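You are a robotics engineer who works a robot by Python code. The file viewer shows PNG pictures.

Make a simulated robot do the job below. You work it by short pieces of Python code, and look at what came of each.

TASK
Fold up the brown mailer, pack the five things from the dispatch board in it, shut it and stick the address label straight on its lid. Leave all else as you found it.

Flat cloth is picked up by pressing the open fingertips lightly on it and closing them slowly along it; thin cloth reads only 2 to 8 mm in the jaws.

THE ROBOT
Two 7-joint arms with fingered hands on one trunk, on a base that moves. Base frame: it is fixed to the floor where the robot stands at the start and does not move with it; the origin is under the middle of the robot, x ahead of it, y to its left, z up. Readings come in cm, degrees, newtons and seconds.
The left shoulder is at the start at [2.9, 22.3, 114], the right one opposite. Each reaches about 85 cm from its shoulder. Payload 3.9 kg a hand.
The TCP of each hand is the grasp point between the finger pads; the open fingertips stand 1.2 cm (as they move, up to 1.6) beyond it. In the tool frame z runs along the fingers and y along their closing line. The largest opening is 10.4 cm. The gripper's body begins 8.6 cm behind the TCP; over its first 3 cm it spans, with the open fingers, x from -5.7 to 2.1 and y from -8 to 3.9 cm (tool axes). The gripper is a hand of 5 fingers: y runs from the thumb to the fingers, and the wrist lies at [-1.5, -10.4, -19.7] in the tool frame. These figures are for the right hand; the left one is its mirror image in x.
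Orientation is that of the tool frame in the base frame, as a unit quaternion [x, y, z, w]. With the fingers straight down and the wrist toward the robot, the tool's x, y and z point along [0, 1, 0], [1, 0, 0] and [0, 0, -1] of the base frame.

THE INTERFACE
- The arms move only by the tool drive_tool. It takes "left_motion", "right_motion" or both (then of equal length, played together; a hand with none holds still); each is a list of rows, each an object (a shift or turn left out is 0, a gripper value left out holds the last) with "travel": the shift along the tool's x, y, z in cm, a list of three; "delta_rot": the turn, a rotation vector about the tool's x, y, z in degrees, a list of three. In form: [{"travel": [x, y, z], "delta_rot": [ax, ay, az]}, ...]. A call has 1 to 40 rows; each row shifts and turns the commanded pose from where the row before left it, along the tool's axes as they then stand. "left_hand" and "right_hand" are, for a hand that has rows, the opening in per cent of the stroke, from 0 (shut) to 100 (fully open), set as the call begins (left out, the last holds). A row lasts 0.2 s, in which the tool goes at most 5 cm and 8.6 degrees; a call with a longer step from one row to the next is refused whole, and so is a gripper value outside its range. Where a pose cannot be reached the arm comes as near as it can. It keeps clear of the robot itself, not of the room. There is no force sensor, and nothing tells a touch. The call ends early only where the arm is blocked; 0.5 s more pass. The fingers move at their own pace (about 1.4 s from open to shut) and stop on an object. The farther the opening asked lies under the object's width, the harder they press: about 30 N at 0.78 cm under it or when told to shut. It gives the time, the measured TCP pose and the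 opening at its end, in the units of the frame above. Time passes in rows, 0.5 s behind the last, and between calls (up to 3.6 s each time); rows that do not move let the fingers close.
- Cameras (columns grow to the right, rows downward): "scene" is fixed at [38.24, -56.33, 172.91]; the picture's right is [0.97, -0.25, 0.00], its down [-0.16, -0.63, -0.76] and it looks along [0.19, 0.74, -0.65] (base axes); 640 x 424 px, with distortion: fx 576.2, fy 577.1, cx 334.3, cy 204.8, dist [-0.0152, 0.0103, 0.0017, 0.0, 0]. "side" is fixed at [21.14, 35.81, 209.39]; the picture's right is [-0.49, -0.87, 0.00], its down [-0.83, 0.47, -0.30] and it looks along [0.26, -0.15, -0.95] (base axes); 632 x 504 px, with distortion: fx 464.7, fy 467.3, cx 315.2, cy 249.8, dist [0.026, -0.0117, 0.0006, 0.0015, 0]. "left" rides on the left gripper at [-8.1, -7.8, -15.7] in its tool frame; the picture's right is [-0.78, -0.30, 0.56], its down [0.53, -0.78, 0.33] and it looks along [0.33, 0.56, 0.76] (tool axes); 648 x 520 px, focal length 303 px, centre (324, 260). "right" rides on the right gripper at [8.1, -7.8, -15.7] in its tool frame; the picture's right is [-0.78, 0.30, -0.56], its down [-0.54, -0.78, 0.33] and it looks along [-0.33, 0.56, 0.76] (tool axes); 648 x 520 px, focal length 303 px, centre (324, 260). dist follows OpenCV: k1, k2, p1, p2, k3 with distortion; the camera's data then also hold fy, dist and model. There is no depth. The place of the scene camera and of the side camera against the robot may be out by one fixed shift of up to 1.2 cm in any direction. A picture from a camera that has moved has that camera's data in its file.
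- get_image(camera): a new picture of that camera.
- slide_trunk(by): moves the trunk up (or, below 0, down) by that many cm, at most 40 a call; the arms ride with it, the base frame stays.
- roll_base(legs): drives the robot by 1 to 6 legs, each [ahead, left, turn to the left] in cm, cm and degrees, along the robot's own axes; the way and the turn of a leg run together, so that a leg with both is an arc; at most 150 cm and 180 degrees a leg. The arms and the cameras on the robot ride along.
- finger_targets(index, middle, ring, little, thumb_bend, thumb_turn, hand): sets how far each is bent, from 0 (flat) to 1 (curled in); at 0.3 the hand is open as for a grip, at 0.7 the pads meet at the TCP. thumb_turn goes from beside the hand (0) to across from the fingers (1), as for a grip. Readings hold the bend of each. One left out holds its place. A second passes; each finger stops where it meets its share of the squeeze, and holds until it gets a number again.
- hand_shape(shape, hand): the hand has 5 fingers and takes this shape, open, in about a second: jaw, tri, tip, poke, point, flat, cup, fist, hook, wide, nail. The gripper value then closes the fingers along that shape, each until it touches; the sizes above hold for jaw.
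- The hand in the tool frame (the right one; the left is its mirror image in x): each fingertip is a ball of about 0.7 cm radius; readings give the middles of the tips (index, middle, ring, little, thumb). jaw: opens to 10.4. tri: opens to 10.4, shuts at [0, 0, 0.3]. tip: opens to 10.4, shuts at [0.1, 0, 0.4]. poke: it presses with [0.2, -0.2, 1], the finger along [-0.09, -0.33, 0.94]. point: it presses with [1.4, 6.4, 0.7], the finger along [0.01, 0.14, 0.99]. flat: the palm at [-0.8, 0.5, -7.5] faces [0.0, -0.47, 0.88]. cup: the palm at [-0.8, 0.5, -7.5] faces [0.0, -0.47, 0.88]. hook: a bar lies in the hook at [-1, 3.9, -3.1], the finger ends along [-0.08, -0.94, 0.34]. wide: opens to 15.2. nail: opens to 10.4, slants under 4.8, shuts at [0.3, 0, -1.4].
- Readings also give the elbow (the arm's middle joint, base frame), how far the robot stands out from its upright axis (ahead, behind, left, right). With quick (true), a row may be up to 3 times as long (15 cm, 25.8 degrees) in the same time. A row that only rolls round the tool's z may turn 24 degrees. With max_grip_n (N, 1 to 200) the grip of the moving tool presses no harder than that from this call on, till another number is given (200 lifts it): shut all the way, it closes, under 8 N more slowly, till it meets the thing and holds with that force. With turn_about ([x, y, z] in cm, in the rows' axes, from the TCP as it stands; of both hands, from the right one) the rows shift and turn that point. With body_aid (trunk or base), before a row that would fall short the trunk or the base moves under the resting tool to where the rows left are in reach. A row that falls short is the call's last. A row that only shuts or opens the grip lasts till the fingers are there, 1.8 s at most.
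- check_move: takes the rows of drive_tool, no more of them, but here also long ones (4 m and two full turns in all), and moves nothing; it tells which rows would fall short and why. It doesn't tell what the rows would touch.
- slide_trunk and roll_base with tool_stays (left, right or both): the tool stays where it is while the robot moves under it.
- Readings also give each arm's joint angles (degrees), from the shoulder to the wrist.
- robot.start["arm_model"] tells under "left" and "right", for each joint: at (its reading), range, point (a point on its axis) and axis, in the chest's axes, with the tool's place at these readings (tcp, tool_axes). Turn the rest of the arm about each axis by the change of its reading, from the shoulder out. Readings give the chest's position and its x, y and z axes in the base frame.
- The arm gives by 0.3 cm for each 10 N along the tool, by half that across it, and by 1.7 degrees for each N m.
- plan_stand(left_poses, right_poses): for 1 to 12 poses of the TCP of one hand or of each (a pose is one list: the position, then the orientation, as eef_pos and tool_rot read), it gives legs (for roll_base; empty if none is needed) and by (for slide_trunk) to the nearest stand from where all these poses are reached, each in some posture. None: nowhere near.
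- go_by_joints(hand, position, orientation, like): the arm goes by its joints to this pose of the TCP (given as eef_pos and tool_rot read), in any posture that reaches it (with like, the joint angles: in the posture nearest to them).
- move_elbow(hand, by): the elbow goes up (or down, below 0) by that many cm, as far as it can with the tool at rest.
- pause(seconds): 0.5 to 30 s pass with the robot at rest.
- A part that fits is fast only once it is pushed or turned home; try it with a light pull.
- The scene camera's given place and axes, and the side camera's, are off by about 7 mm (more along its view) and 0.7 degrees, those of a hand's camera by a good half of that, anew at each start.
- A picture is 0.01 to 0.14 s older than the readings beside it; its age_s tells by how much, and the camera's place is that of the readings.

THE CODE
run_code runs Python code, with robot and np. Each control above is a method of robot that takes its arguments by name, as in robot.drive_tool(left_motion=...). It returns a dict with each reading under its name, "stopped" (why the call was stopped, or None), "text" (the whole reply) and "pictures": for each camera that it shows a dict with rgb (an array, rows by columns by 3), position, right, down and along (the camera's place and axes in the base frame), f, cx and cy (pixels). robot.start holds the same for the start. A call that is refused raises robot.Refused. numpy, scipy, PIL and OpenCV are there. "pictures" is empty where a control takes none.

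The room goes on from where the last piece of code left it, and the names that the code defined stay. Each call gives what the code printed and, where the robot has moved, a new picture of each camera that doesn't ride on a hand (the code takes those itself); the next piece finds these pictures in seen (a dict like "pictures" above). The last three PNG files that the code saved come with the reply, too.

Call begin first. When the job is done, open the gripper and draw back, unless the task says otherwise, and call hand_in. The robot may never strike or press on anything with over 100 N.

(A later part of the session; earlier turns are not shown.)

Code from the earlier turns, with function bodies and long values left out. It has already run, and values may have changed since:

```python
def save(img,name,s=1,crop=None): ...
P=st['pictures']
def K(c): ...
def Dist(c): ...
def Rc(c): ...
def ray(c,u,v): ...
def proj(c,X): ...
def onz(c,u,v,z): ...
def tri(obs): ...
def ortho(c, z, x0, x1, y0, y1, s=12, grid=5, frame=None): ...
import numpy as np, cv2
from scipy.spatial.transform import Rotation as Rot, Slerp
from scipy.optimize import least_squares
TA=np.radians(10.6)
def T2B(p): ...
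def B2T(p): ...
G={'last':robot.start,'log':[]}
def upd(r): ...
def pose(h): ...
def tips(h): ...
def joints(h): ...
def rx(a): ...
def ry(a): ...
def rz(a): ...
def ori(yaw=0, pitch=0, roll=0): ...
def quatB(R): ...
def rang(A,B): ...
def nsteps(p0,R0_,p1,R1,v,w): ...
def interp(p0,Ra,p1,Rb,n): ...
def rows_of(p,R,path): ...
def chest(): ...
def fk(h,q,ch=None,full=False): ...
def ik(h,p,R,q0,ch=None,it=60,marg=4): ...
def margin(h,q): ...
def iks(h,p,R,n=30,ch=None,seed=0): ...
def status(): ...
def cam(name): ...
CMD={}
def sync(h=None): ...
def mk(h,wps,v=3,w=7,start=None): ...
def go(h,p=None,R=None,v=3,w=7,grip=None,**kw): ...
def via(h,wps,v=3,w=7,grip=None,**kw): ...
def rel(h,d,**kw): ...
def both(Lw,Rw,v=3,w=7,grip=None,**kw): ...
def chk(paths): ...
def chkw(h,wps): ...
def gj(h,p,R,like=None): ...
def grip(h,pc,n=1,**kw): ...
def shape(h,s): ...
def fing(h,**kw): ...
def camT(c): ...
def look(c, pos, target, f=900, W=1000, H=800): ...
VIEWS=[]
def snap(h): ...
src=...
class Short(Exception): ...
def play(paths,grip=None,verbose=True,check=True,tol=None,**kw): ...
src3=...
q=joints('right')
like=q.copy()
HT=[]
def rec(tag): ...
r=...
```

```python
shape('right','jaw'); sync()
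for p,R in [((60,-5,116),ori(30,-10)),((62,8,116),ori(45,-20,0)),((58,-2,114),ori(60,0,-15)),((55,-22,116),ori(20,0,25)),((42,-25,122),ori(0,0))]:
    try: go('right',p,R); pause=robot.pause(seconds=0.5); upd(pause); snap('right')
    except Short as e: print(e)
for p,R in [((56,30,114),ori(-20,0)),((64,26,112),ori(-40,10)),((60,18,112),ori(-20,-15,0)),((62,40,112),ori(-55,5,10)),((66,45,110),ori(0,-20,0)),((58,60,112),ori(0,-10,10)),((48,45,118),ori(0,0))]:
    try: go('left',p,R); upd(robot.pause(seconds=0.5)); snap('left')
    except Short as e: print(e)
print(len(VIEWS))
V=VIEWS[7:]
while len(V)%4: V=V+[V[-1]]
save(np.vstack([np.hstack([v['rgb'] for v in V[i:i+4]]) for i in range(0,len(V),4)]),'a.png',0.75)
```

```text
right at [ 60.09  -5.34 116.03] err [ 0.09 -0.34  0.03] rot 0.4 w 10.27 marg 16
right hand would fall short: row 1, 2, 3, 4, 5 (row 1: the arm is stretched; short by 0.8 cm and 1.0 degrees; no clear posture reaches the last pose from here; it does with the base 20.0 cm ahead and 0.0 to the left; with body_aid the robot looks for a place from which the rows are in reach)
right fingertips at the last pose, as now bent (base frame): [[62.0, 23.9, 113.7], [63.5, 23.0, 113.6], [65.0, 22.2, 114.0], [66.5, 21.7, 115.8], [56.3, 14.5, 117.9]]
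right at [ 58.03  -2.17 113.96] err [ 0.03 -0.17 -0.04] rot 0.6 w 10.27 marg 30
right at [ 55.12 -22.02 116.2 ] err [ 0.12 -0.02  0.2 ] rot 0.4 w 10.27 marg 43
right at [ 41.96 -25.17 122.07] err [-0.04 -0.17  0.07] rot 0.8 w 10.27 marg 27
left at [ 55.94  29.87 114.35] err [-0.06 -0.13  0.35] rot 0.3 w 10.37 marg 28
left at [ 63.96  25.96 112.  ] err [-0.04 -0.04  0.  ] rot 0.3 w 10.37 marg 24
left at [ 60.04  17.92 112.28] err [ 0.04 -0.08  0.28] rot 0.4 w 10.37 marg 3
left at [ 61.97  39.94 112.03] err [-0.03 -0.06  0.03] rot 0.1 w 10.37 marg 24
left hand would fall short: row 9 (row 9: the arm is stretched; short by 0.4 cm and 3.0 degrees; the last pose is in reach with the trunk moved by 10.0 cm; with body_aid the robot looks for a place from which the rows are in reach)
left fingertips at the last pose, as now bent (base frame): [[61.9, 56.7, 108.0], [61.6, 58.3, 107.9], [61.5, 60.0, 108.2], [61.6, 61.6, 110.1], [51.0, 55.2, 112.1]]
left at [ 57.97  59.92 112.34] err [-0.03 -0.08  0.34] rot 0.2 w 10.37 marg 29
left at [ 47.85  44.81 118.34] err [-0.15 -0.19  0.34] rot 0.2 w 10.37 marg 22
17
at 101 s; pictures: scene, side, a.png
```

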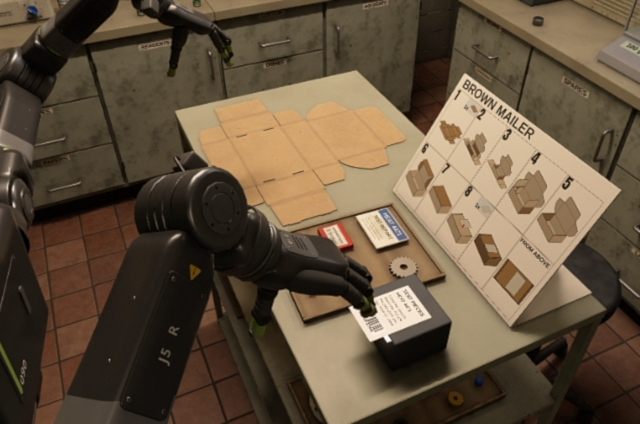

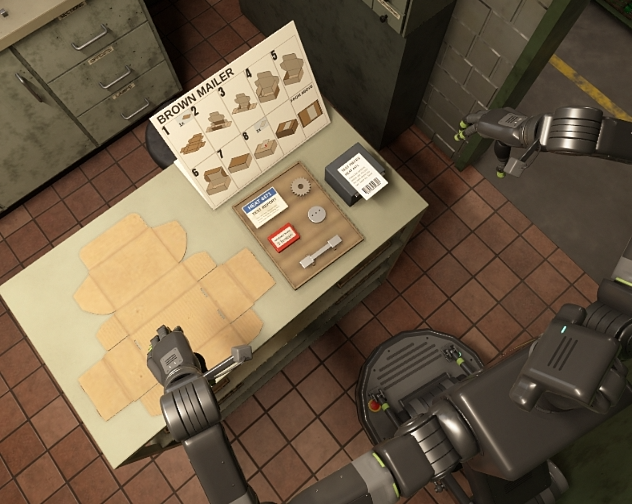

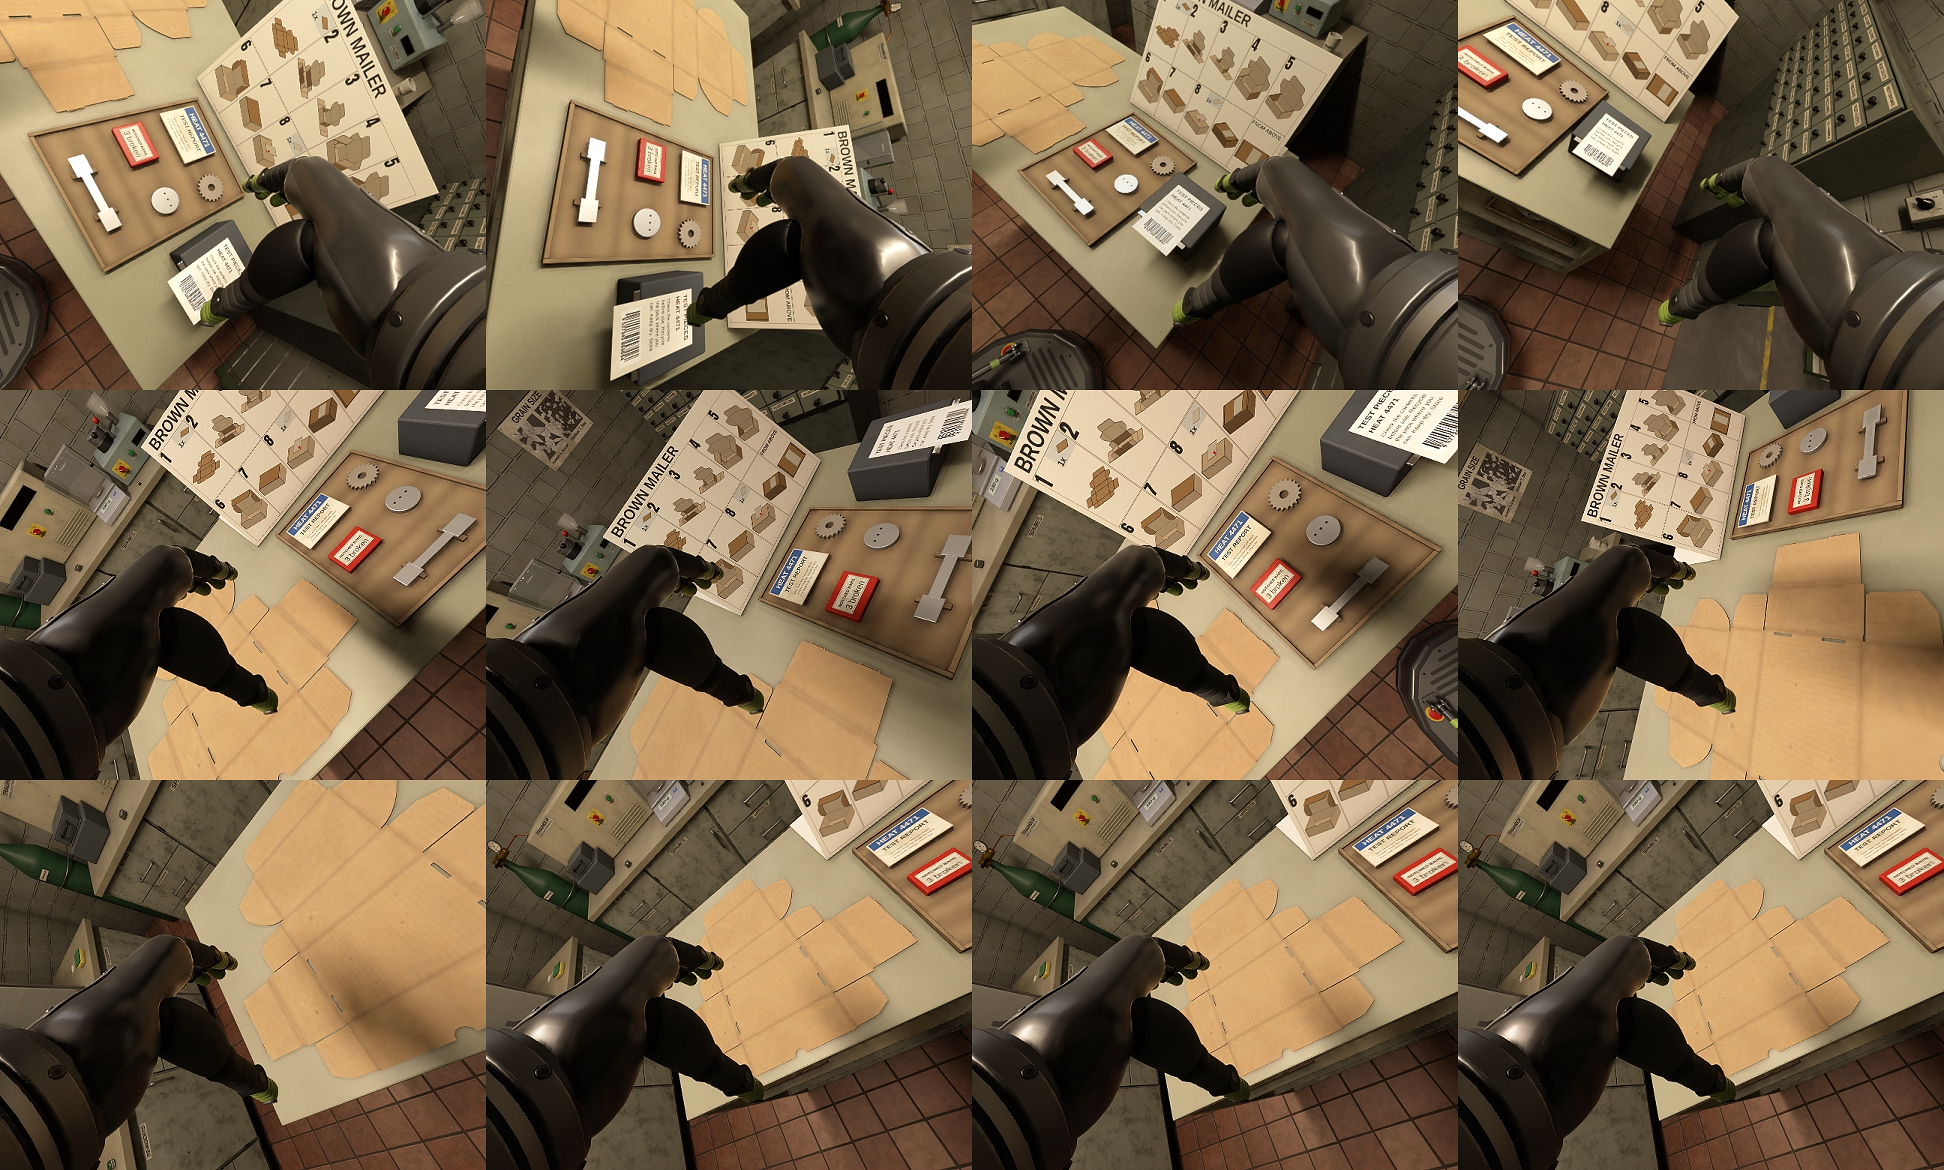

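```python
fx=[]
for n in('scene','side'):
    c=camT(P[n]); c['hand']=n; fx.append(c)
for n in('left','right'):
    c=camT(P[n]); c['hand']=n; fx.append(c)
ALL=VIEWS+fx
def planeimg(c,o,a,b,na,nb,s):
    U,V=np.meshgrid(np.arange(int(na*s))/s,np.arange(int(nb*s))/s)
    X=o+U.reshape(-1,1)*a+V.reshape(-1,1)*b
    uv=proj(c,X).astype(np.float32); ok=((X-c['position'])@c['along']>1)
    uv[~ok]=-10
    return cv2.remap(c['rgb'],uv[:,0].reshape(U.shape),uv[:,1].reshape(U.shape),cv2.INTER_CUBIC)
planes=[(np.array([100,75,93.]),np.array([0,-1.,0]),np.array([-1.,0,0]),100,56),(np.array([99,24,118.]),np.array([0,-1.,0]),np.array([-.55,0,-.835]),48,32),(np.array([76,-2,100.]),np.array([0,-1.,0]),np.array([-1.,0,0]),20,20)]
sift=cv2.SIFT_create(contrastThreshold=0.02)
FE=[]
for c in ALL:
    f=[]
    for o,a,b,na,nb in planes:
        s=10; im=planeimg(c,o,a,b,na,nb,s); g=cv2.cvtColor(im,cv2.COLOR_RGB2GRAY)
        kp,de=sift.detectAndCompute(g,None)
        if de is None: f.append(None); continue
        xy=np.array([k.pt for k in kp])/s; X=o+xy[:,:1]*a+xy[:,1:]*b
        f.append((xy,proj(c,X),de))
    FE.append(f)
def rays(c,uv):
    p=cv2.undistortPoints(np.array(uv,float).reshape(-1,1,2),K(c),Dist(c))[:,0]
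    d=np.c_[p,np.ones(len(p))]; return d/np.linalg.norm(d,axis=1)[:,None]
M=[];bf=cv2.BFMatcher()
for i in range(len(ALL)):
    for j in range(i):
        if np.linalg.norm(ALL[i]['position']-ALL[j]['position'])<4: continue
        A=[];B=[]
        for k in range(len(planes)):
            if FE[i][k] is None or FE[j][k] is None or len(FE[j][k][2])<3: continue
            for m,n in bf.knnMatch(FE[i][k][2],FE[j][k][2],k=2):
                if m.distance<0.7*n.distance and np.linalg.norm(FE[i][k][0][m.queryIdx]-FE[j][k][0][m.trainIdx])<3.5:
                    A.append(FE[i][k][1][m.queryIdx]);B.append(FE[j][k][1][m.trainIdx])
        if len(A)>=10:
            idx=np.random.permutation(len(A))[:80]
            M.append((i,j,rays(ALL[i],np.array(A)[idx]),rays(ALL[j],np.array(B)[idx])))
print(len(M),sum(len(m[2]) for m in M))
names=['left','right','scene','side']
def cams_of(x):
    out=[]
    for i,c in enumerate(ALL):
        e=x[6*names.index(c['hand']):][:6].copy()
        if c['hand'] in('left','right'): e=e+x[24+6*i:][:6]
        R=Rc(c).T; out.append((c['position']+R@e[:3], R@Rot.from_rotvec(np.radians(e[3:])).as_matrix()))
    return out
def res(x):
    C=cams_of(x); r=[]
    for i,j,a,b in M:
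        da=a@C[i][1].T; db=b@C[j][1].T; t=C[j][0]-C[i][0]; n=np.cross(da,db); n/=np.linalg.norm(n,axis=1)[:,None]
        dist=n@t
        sa=np.einsum('ij,ij->i',np.cross(t,db),n)/np.linalg.norm(np.cross(da,db),axis=1)
        sb=np.einsum('ij,ij->i',np.cross(t,da),n)/np.linalg.norm(np.cross(da,db),axis=1)
        r.append(dist/np.hypot(sa/ALL[i]['f'],sb/ALL[j]['f'])/0.5)
    r=np.concatenate(r); r=np.sign(r)*np.sqrt(np.log1p(r*r))*0.5
    pr=np.r_[x[:12]/np.tile([.4]*3+[.4]*3,2),x[12:24]/np.tile([1.]*3+[.7]*3,2),x[24:]/np.tile([.06]*3+[.1]*3,len(ALL))]
    return np.r_[r,pr]
x0=np.zeros(24+6*len(ALL)); import time;t=time.time()
sol=least_squares(res,x0,max_nfev=25); print(time.time()-t, np.median(np.abs(res(x0)[:-len(x0)])),np.median(np.abs(sol.fun[:-len(x0)])))
print(sol.x[:24].reshape(4,6)); print(sol.x[24:].reshape(-1,6))
print(np.sqrt(np.diag(np.linalg.inv(sol.jac.T@sol.jac)))[:24].reshape(4,6))
```

```text
180 13448
68.7825825214386 0.8758953943560075 0.08941984625285929
[[ 0.21 -0.13 -0.46 -0.26  0.28 -0.16]
 [ 0.35 -0.24 -0.46 -0.07  0.11  0.16]
 [ 0.37  0.39 -1.34 -0.22  0.27 -0.21]
 [ 0.    0.63  0.56 -0.2  -0.27 -0.1 ]]
[[-0.    0.01 -0.   -0.02 -0.01 -0.02]
 [-0.01  0.02  0.01 -0.02 -0.09 -0.03]
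 [-0.02  0.01  0.   -0.04 -0.01  0.01]
 [-0.07 -0.    0.   -0.03 -0.1   0.03]
 [ 0.05 -0.05 -0.    0.07  0.09 -0.01]
 [-0.01  0.03 -0.05 -0.03  0.04  0.04]
 [ 0.02 -0.06 -0.03  0.16  0.04 -0.07]
 [ 0.05 -0.   -0.02  0.07  0.01 -0.04]
 [-0.02  0.02  0.07 -0.12  0.    0.05]
 [-0.02  0.01  0.03 -0.11 -0.01  0.02]
 [ 0.02  0.01 -0.02  0.04  0.04  0.04]
 [ 0.01  0.03 -0.05 -0.03  0.02 -0.06]
 [-0.03  0.02 -0.   -0.04 -0.06 -0.01]
 [ 0.02 -0.02  0.03 -0.01  0.02 -0.03]
 [-0.02 -0.    0.    0.03 -0.05  0.04]
 [ 0.    0.   -0.   -0.    0.    0.  ]
 [ 0.01 -0.02 -0.    0.04  0.04  0.04]
 [ 0.    0.   -0.    0.    0.    0.  ]
 [-0.    0.   -0.   -0.   -0.   -0.  ]
 [ 0.01 -0.02  0.01 -0.    0.05  0.01]
 [ 0.    0.   -0.01  0.03  0.   -0.  ]]
[[0.1  0.08 0.1  0.1  0.1  0.09]
 [0.08 0.07 0.09 0.08 0.08 0.08]
 [0.23 0.24 0.21 0.11 0.12 0.12]
 [0.43 0.36 0.24 0.17 0.2  0.1 ]]
at 101 s; pictures: none, as the robot has not moved
```

```python
CAL={n:sol.x[6*i:6*i+6].copy() for i,n in enumerate(names)}
def fix(c,n,e=None):
    e=CAL[n] if e is None else e; R=Rc(c).T; d=dict(c); d['position']=c['position']+R@e[:3]
    R2=R@Rot.from_rotvec(np.radians(e[3:])).as_matrix(); d['right'],d['down'],d['along']=R2.T; d['name']=n; return d
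def pic(n):
    c=fix(camT(cam(n)),n)
    if n in('left','right'): c['tool']=pose(n)
    return c
AC=[fix(c,c['hand'],CAL[c['hand']]+(sol.x[24+6*i:][:6] if c['hand'] in('left','right') else 0)) for i,c in enumerate(ALL)]
# height of the blank's top by photo-consistency
def ncc(a,b):
    a=a-cv2.GaussianBlur(a,(0,0),6);b=b-cv2.GaussianBlur(b,(0,0),6); return (a*b).sum()/np.sqrt((a*a).sum()*(b*b).sum())
def sweep(idx,box,zs):
    out=[]
    for z in zs:
        ims=[cv2.cvtColor(ortho(AC[i],z,*box,s=12,grid=0),cv2.COLOR_RGB2GRAY).astype(float) for i in idx]
        out.append(np.mean([ncc(ims[a],ims[b]) for a in range(len(ims)) for b in range(a)]))
    out=np.array(out); return zs[out.argmax()],out.max()
zs=np.arange(91,95.5,.05)
print('blank right flap',sweep([8,11,14,16,7,4],(53,69,21,31),zs))
print('red',sweep([8,11,12,13,7,4,3],(61,65.5,9.5,15.5),zs))
print('report',sweep([8,11,12,13,7,4,3],(70.5,77,6,15),zs))
print('disc',sweep([8,11,12,13,7,4,3],(61,63,0.5,4),zs))
save(ortho(AC[18],92.2,42,104,-28,80,12),'a.png')
save(ortho(AC[15],92.2,42,104,18,80,18),'b.png')
save(ortho(AC[14],92.2,42,104,18,80,18),'c.png')
```

```text
blank right flap (np.float64(91.0), np.float64(0.2651601718805834))
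red (np.float64(92.44999999999992), np.float64(0.8909273712774978))
report (np.float64(92.29999999999993), np.float64(0.9065585405510962))
disc (np.float64(91.94999999999995), np.float64(0.8575513328616996))
at 101 s; pictures: a.png, b.png, c.png
```

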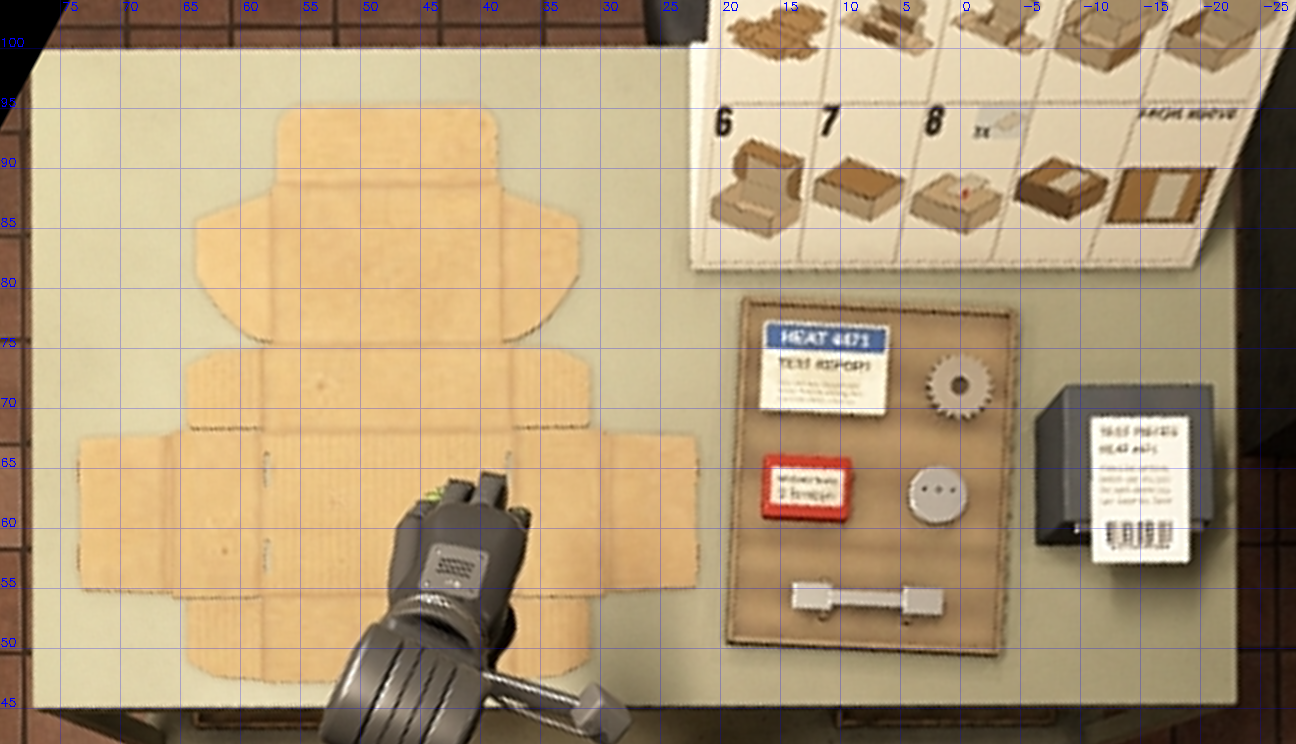

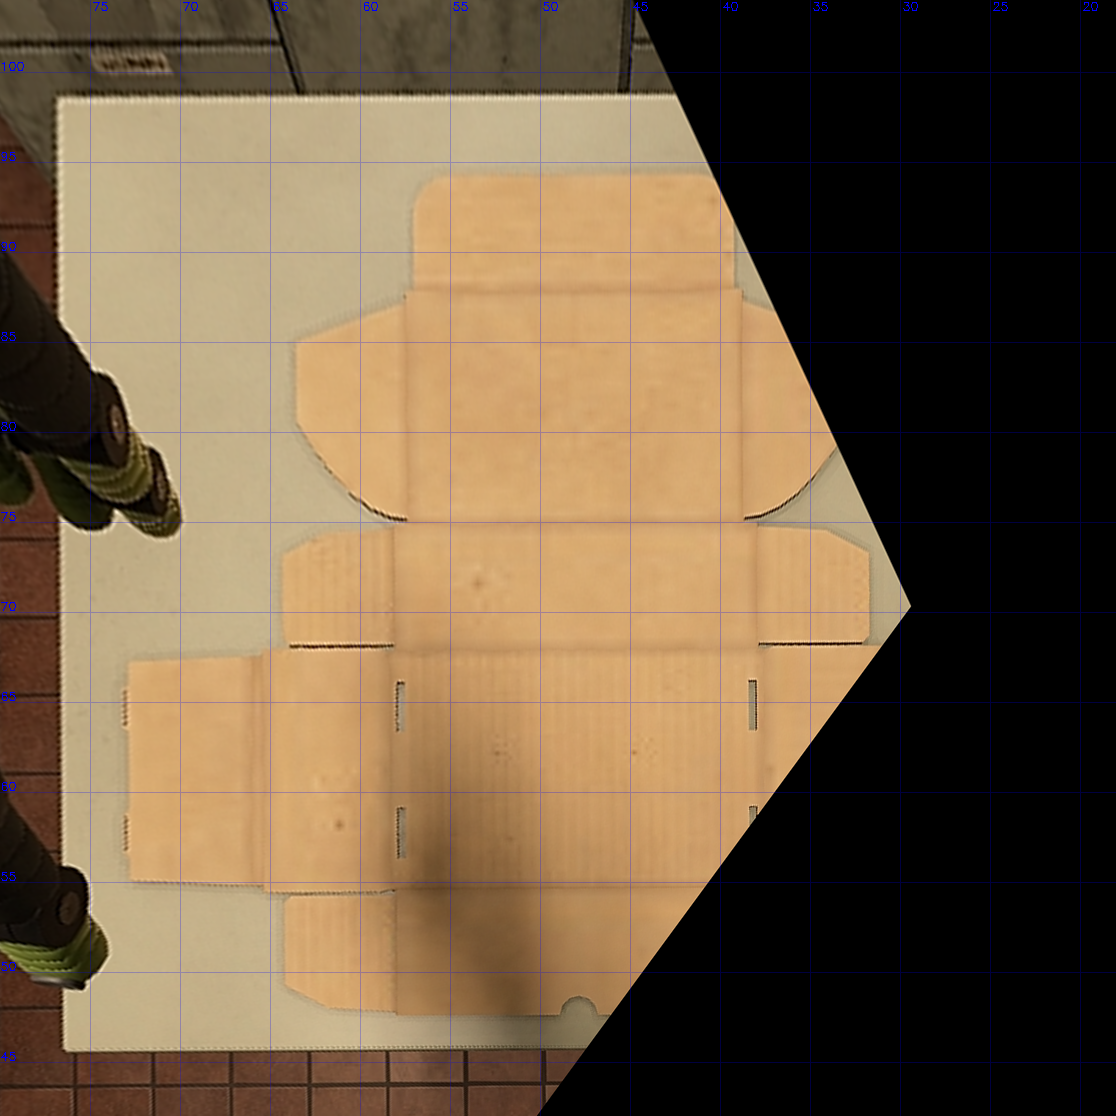

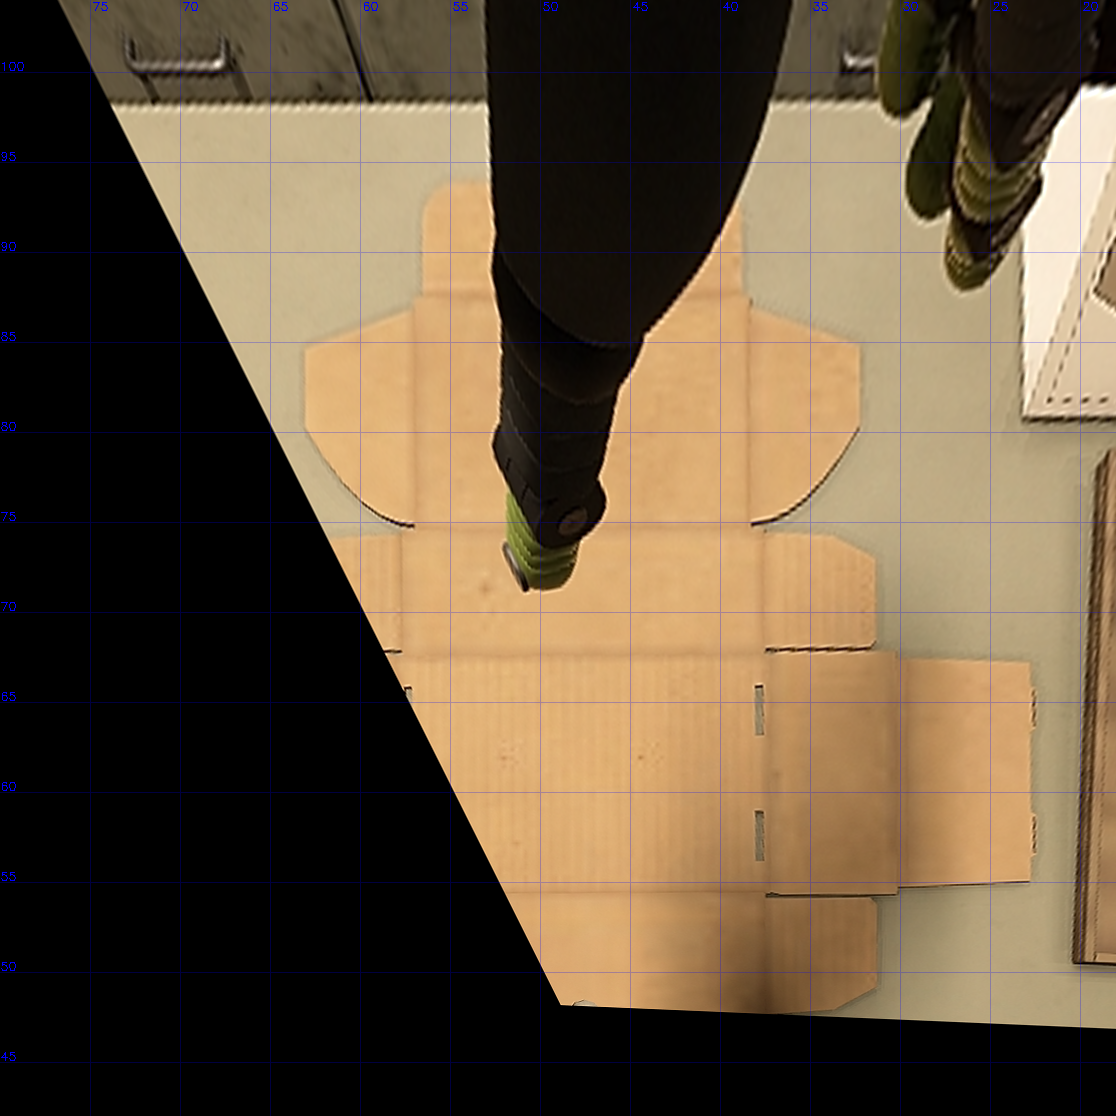

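```python
zs=np.arange(88.5,93,.05)
z1=sweep([8,11,14,16,7,4],(53,69,21,31),zs);print('blank right flap',z1)
print('slots',sweep([14,15,16,19,11],(56,67,36,40),zs))
print('lid ear',sweep([14,15,16,19,8,7],(72,78,31,40),zs))
print('board corner',sweep([8,11,12,13,7,4,14],(48,53,16,22),zs))
zb=z1[0]
save(ortho(AC[18],zb,42,104,-28,80,12),'a.png')
save(ortho(AC[15],zb,42,104,18,80,18,grid=2),'b.png')
save(ortho(AC[14],zb,42,104,18,80,18,grid=2),'c.png')
```

```text
blank right flap (np.float64(90.59999999999988), np.float64(0.4930374981020596))
slots (np.float64(90.69999999999987), np.float64(0.5160779130466878))
lid ear (np.float64(90.49999999999989), np.float64(0.7368545449135332))
board corner (np.float64(91.39999999999984), np.float64(0.2549125303940586))
at 101 s; pictures: a.png, b.png, c.png
```

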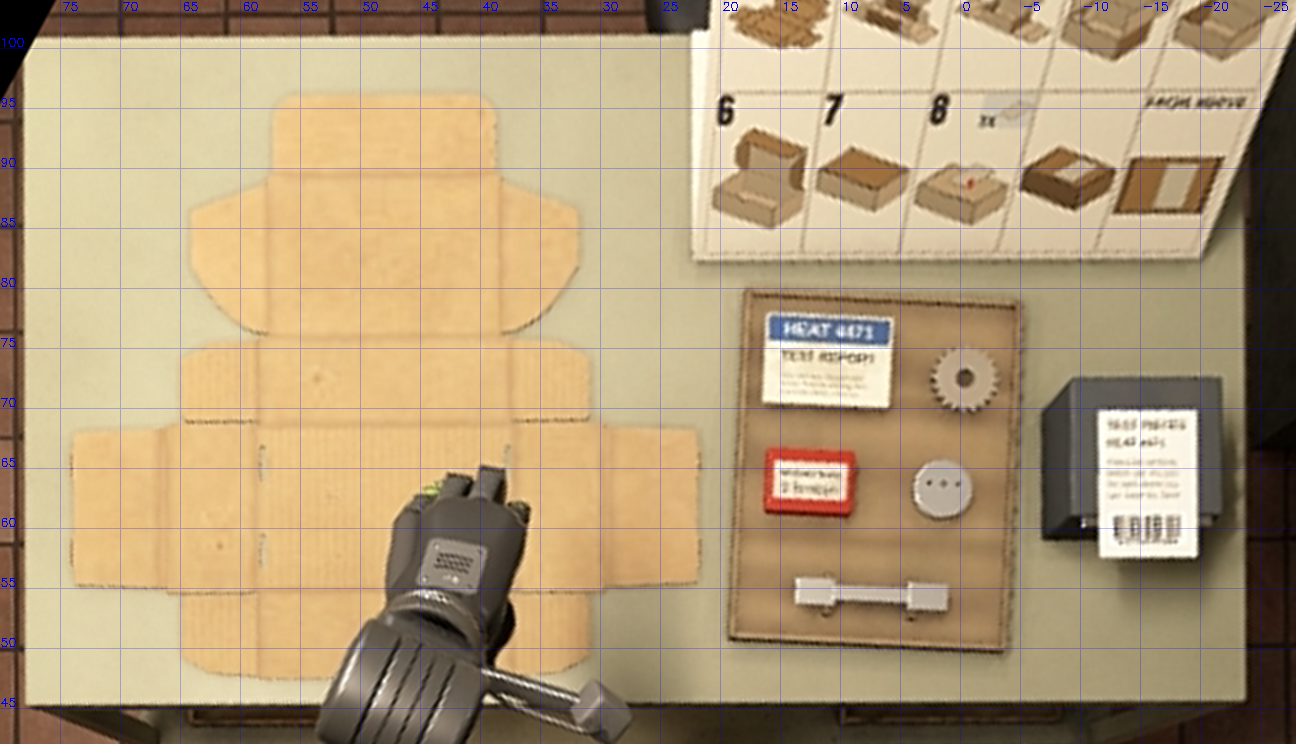

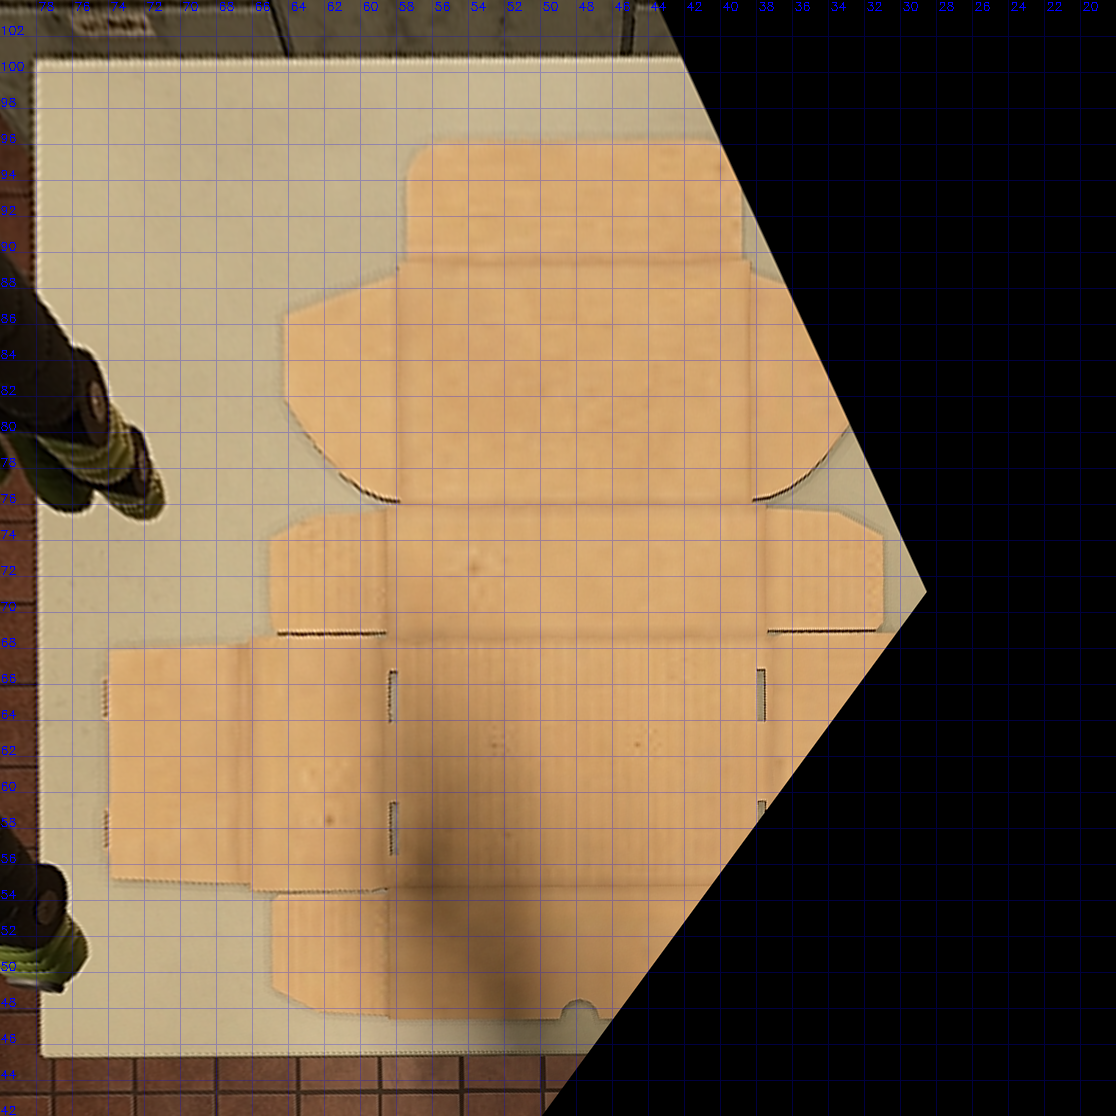

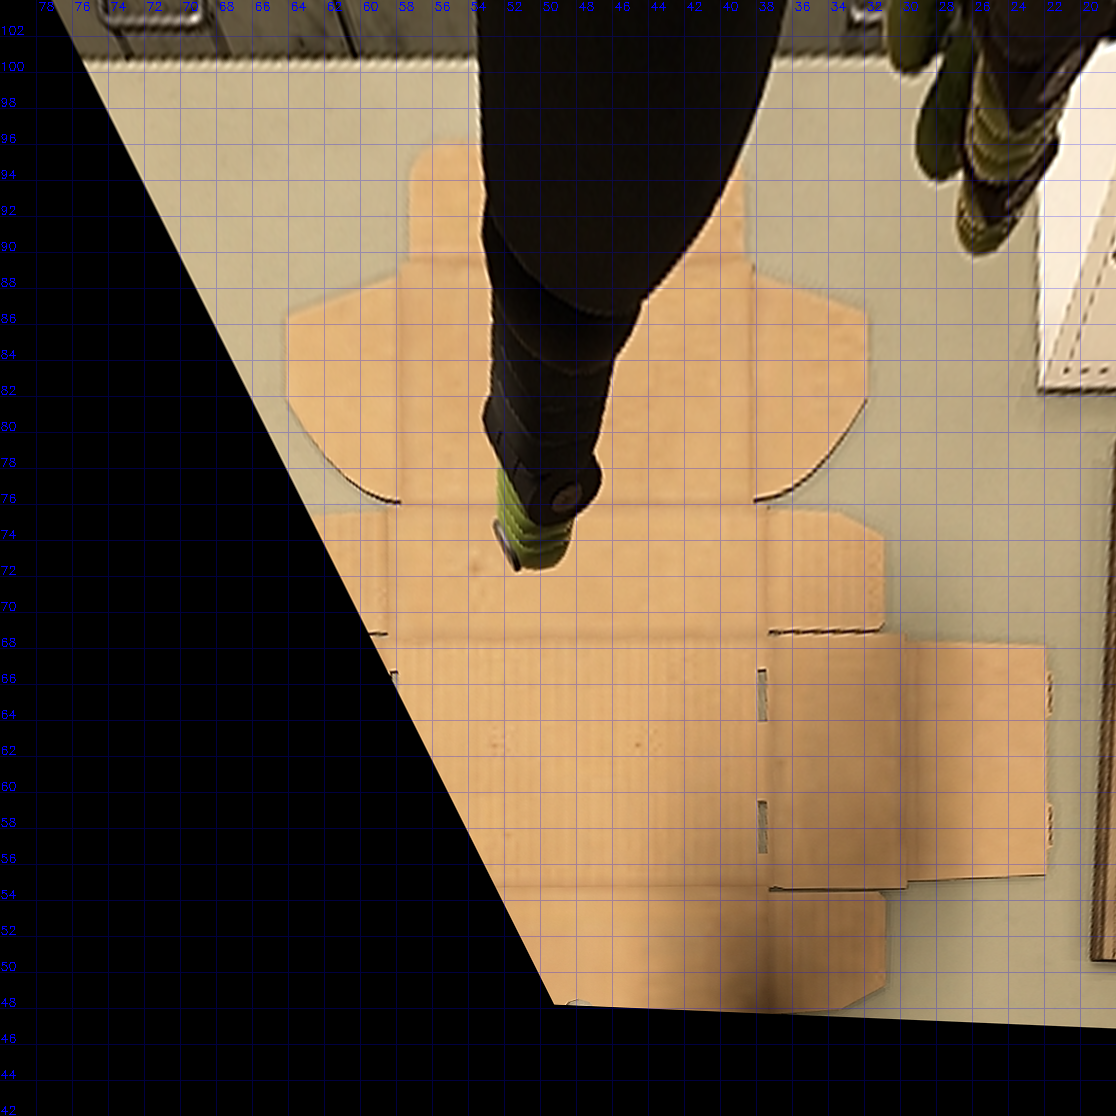

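```python
ZT=90.45
print([onz(AC[17],u,v,0)[:2] for u,v in[(35,225),(100,205),(180,185),(420,120)]])
save(ortho(AC[18],0,-60,160,-80,200,4,grid=20),'a.png')
save(ortho(AC[17],0,-60,200,-80,240,4,grid=20),'b.png')
go('left',(42,48,118),ori(60,0))
c=pic('left'); save(look(c,None,c['position']+np.array([0.3,1,-0.8]),400,1000,800)['rgb'],'c.png')
```

```text
[array([-13.09, 161.68]), array([ 15.04, 163.64]), array([ 52.06, 162.79]), array([187.47, 164.47])]
left at [ 41.93  47.94 118.22] err [-0.07 -0.06  0.22] rot 0.3 w 10.37 marg -0
at 104 s; pictures: scene, side, a.png, b.png, c.png
```

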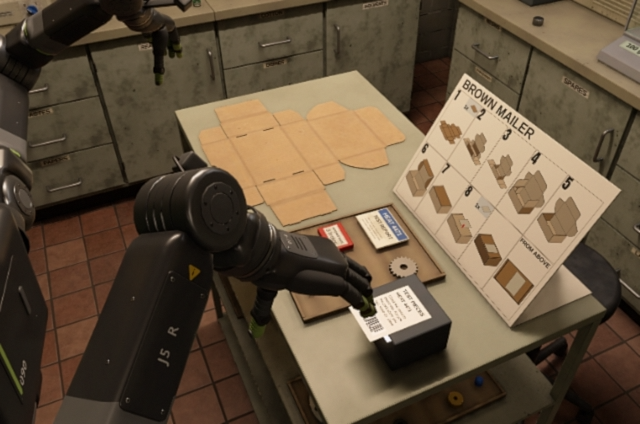

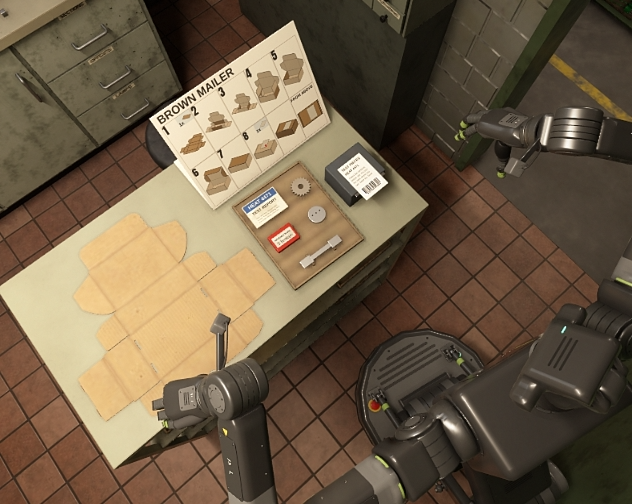

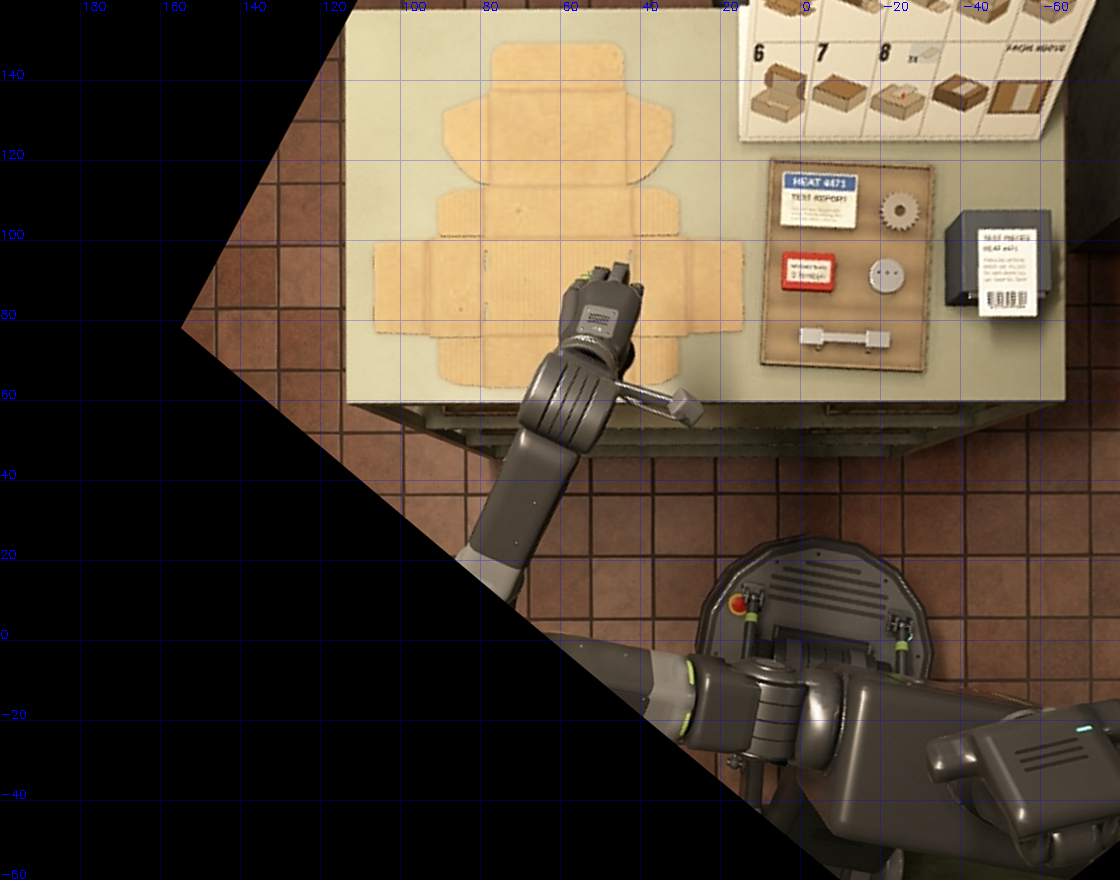

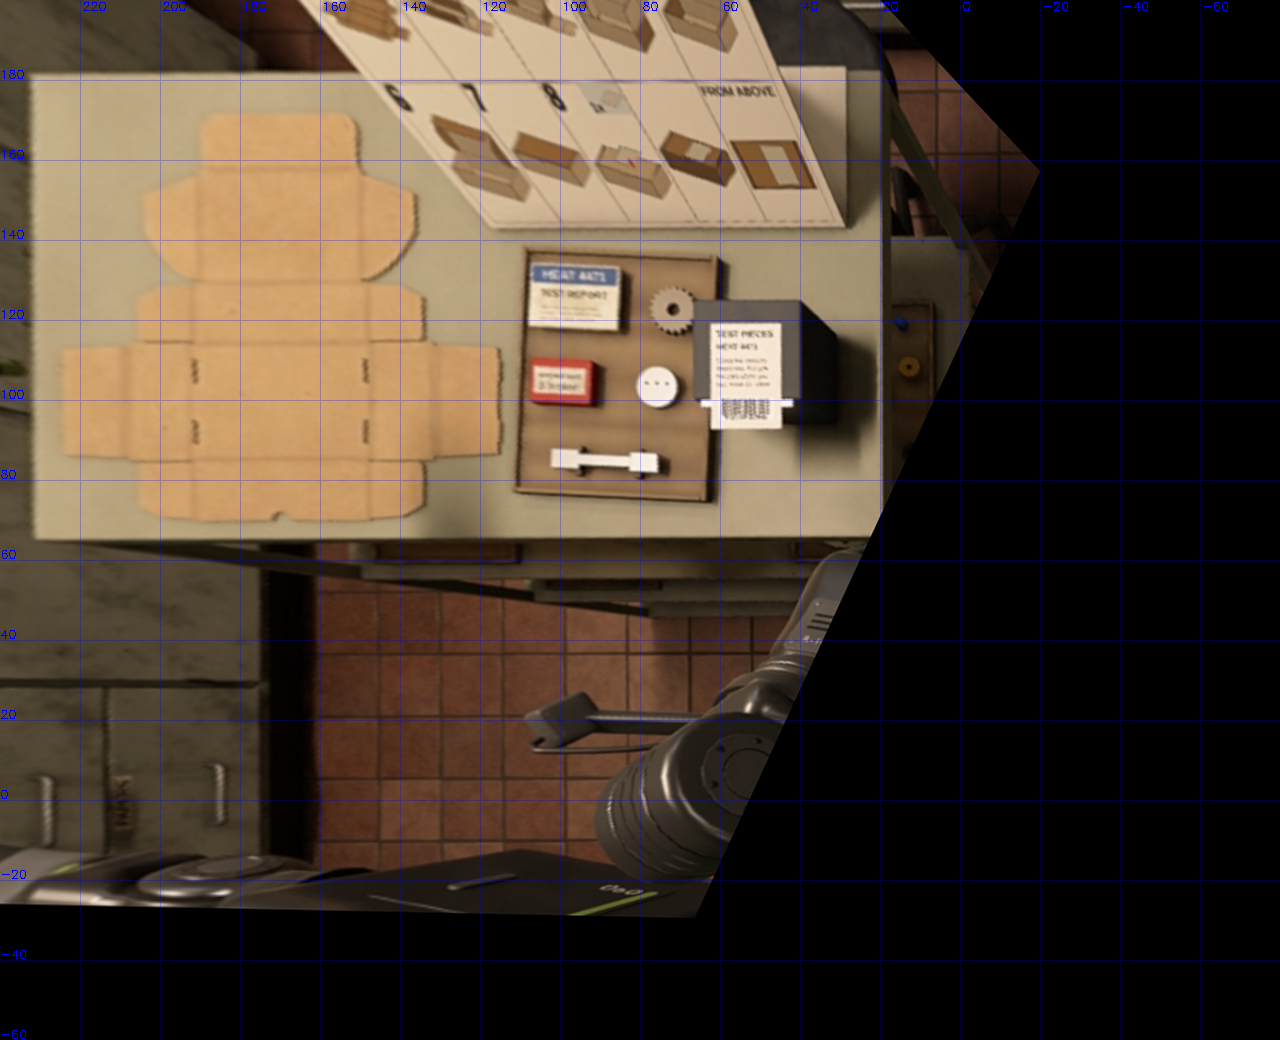

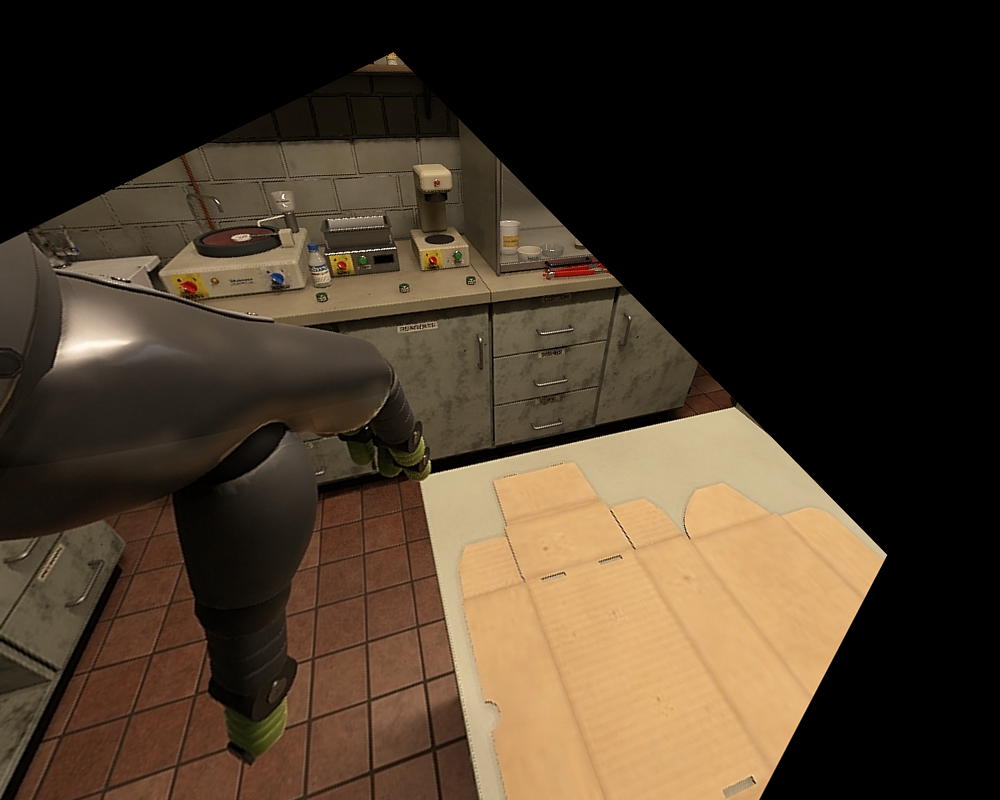

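```python
lk=look(c,None,c['position']+np.array([0.3,1,-0.8]),400,1000,800)
print([onz(lk,u,v,0)[:2] for u,v in[(120,572),(60,680),(5,785),(320,497),(690,415)]])
print(G['last']['stands out'])
save(ortho(c,0,-100,100,0,200,4,grid=20),'a.png')
go('left',(46,30,118),ori(-10,0)); status()
```

```text
[array([-61.85, 147.57]), array([-64.16, 114.  ]), array([-64.93,  91.17]), array([  4.1 , 162.38]), array([187.73, 163.58])]
[53.6, 39.3, 62.6, 50.5]
left at [ 45.89  29.75 118.26] err [-0.11 -0.25  0.26] rot 0.3 w 10.37 marg 34
left p [ 45.89  29.75 118.26] z [-0. -0. -1.] y [ 0.98 -0.18 -0.  ] w 10.37 q [  6.3 112.7  29.9 109.2 105.2 -77.7  30.4] elb [ 13.94  50.41 127.11]
right p [ 41.99 -25.03 122.14] z [-0.   -0.01 -1.  ] y [ 1.   -0.01 -0.  ] w 10.27 q [136.2  44.7 -91.1 100.   97.7 -87.3  46.9] elb [ 13.03 -47.01 129.82]
chest [ -0.76   0.27 113.51] robot [-0.28  0.21] 0.1 trunk [-25.2, 14.0] t 106.9
at 107 s; pictures: scene, side, a.png
```

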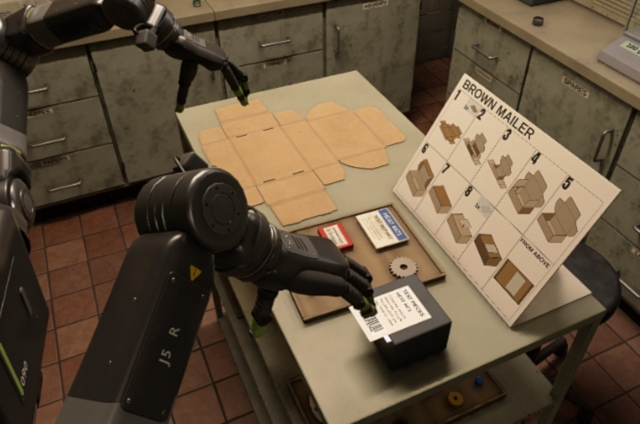

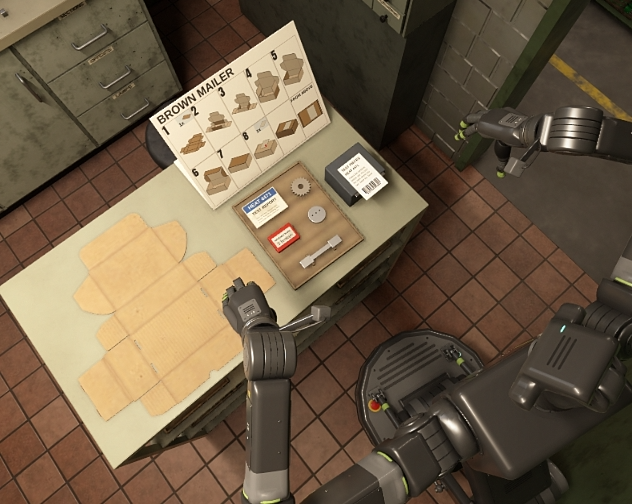

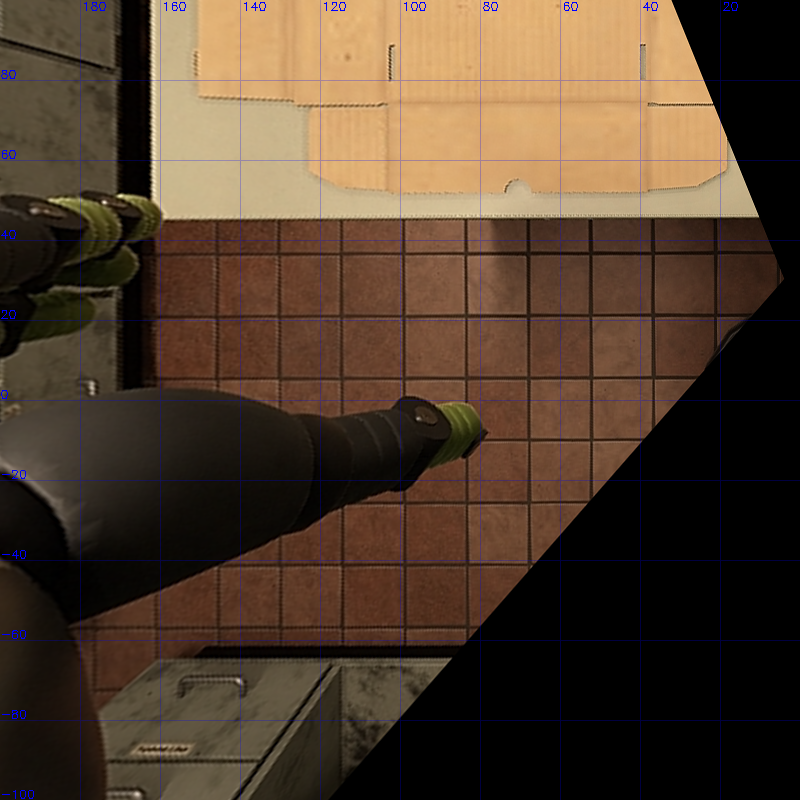

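```python
src=r'''
def base():
    x,y,a=G['last']['robot x, y, heading']; p=B2T([x,y,0]); return np.array([p[0],p[1],a-np.degrees(TA)])
def drive_to(u,v,a=0,**kw):
    b=base(); legs=[]
    if abs(a-b[2])>0.8: legs.append([0,0,float(a-b[2])]); h=a
    else: h=b[2]
    d=rz(-h)@np.array([u-b[0],v-b[1],0])
    if np.linalg.norm(d)>0.3: legs.append([float(d[0]),float(d[1]),0])
    r=upd(robot.roll_base(legs=legs,**kw)); sync(); print('base',base()); return r
def trunk(by,**kw):
    r=upd(robot.slide_trunk(by=float(by),**kw)); sync(); print('chest',chest()[0],r['trunk travel left (down, up)']); return r
'''
open('lib4.py','w').write(src); exec(src)
drive_to(3,46,0)
trunk(8)
status()
```

```text
base [ 3.22 45.7  -0.2 ]
chest [  1.11  45.44 121.72] [-33.1, 6.1]
left p [ 43.51  83.12 126.11] z [-0. -0. -1.] y [ 1.    0.01 -0.  ] w 10.37 q [  3.3 117.8  23.6 107.3 108.3 -70.8  28.6] elb [  6.13  96.34 137.81]
right p [ 49.4   28.48 130.  ] z [-0.   -0.01 -1.  ] y [ 0.98  0.18 -0.01] w 10.27 q [ 107.3   38.5  -57.5   97.5   80.  -106.4   44.8] elb [ 30.02   3.87 130.12]
chest [  1.11  45.44 121.72] robot [ 3.22 45.69] 10.4 trunk [-33.1, 6.1] t 112.6
at 113 s; pictures: scene, side
```

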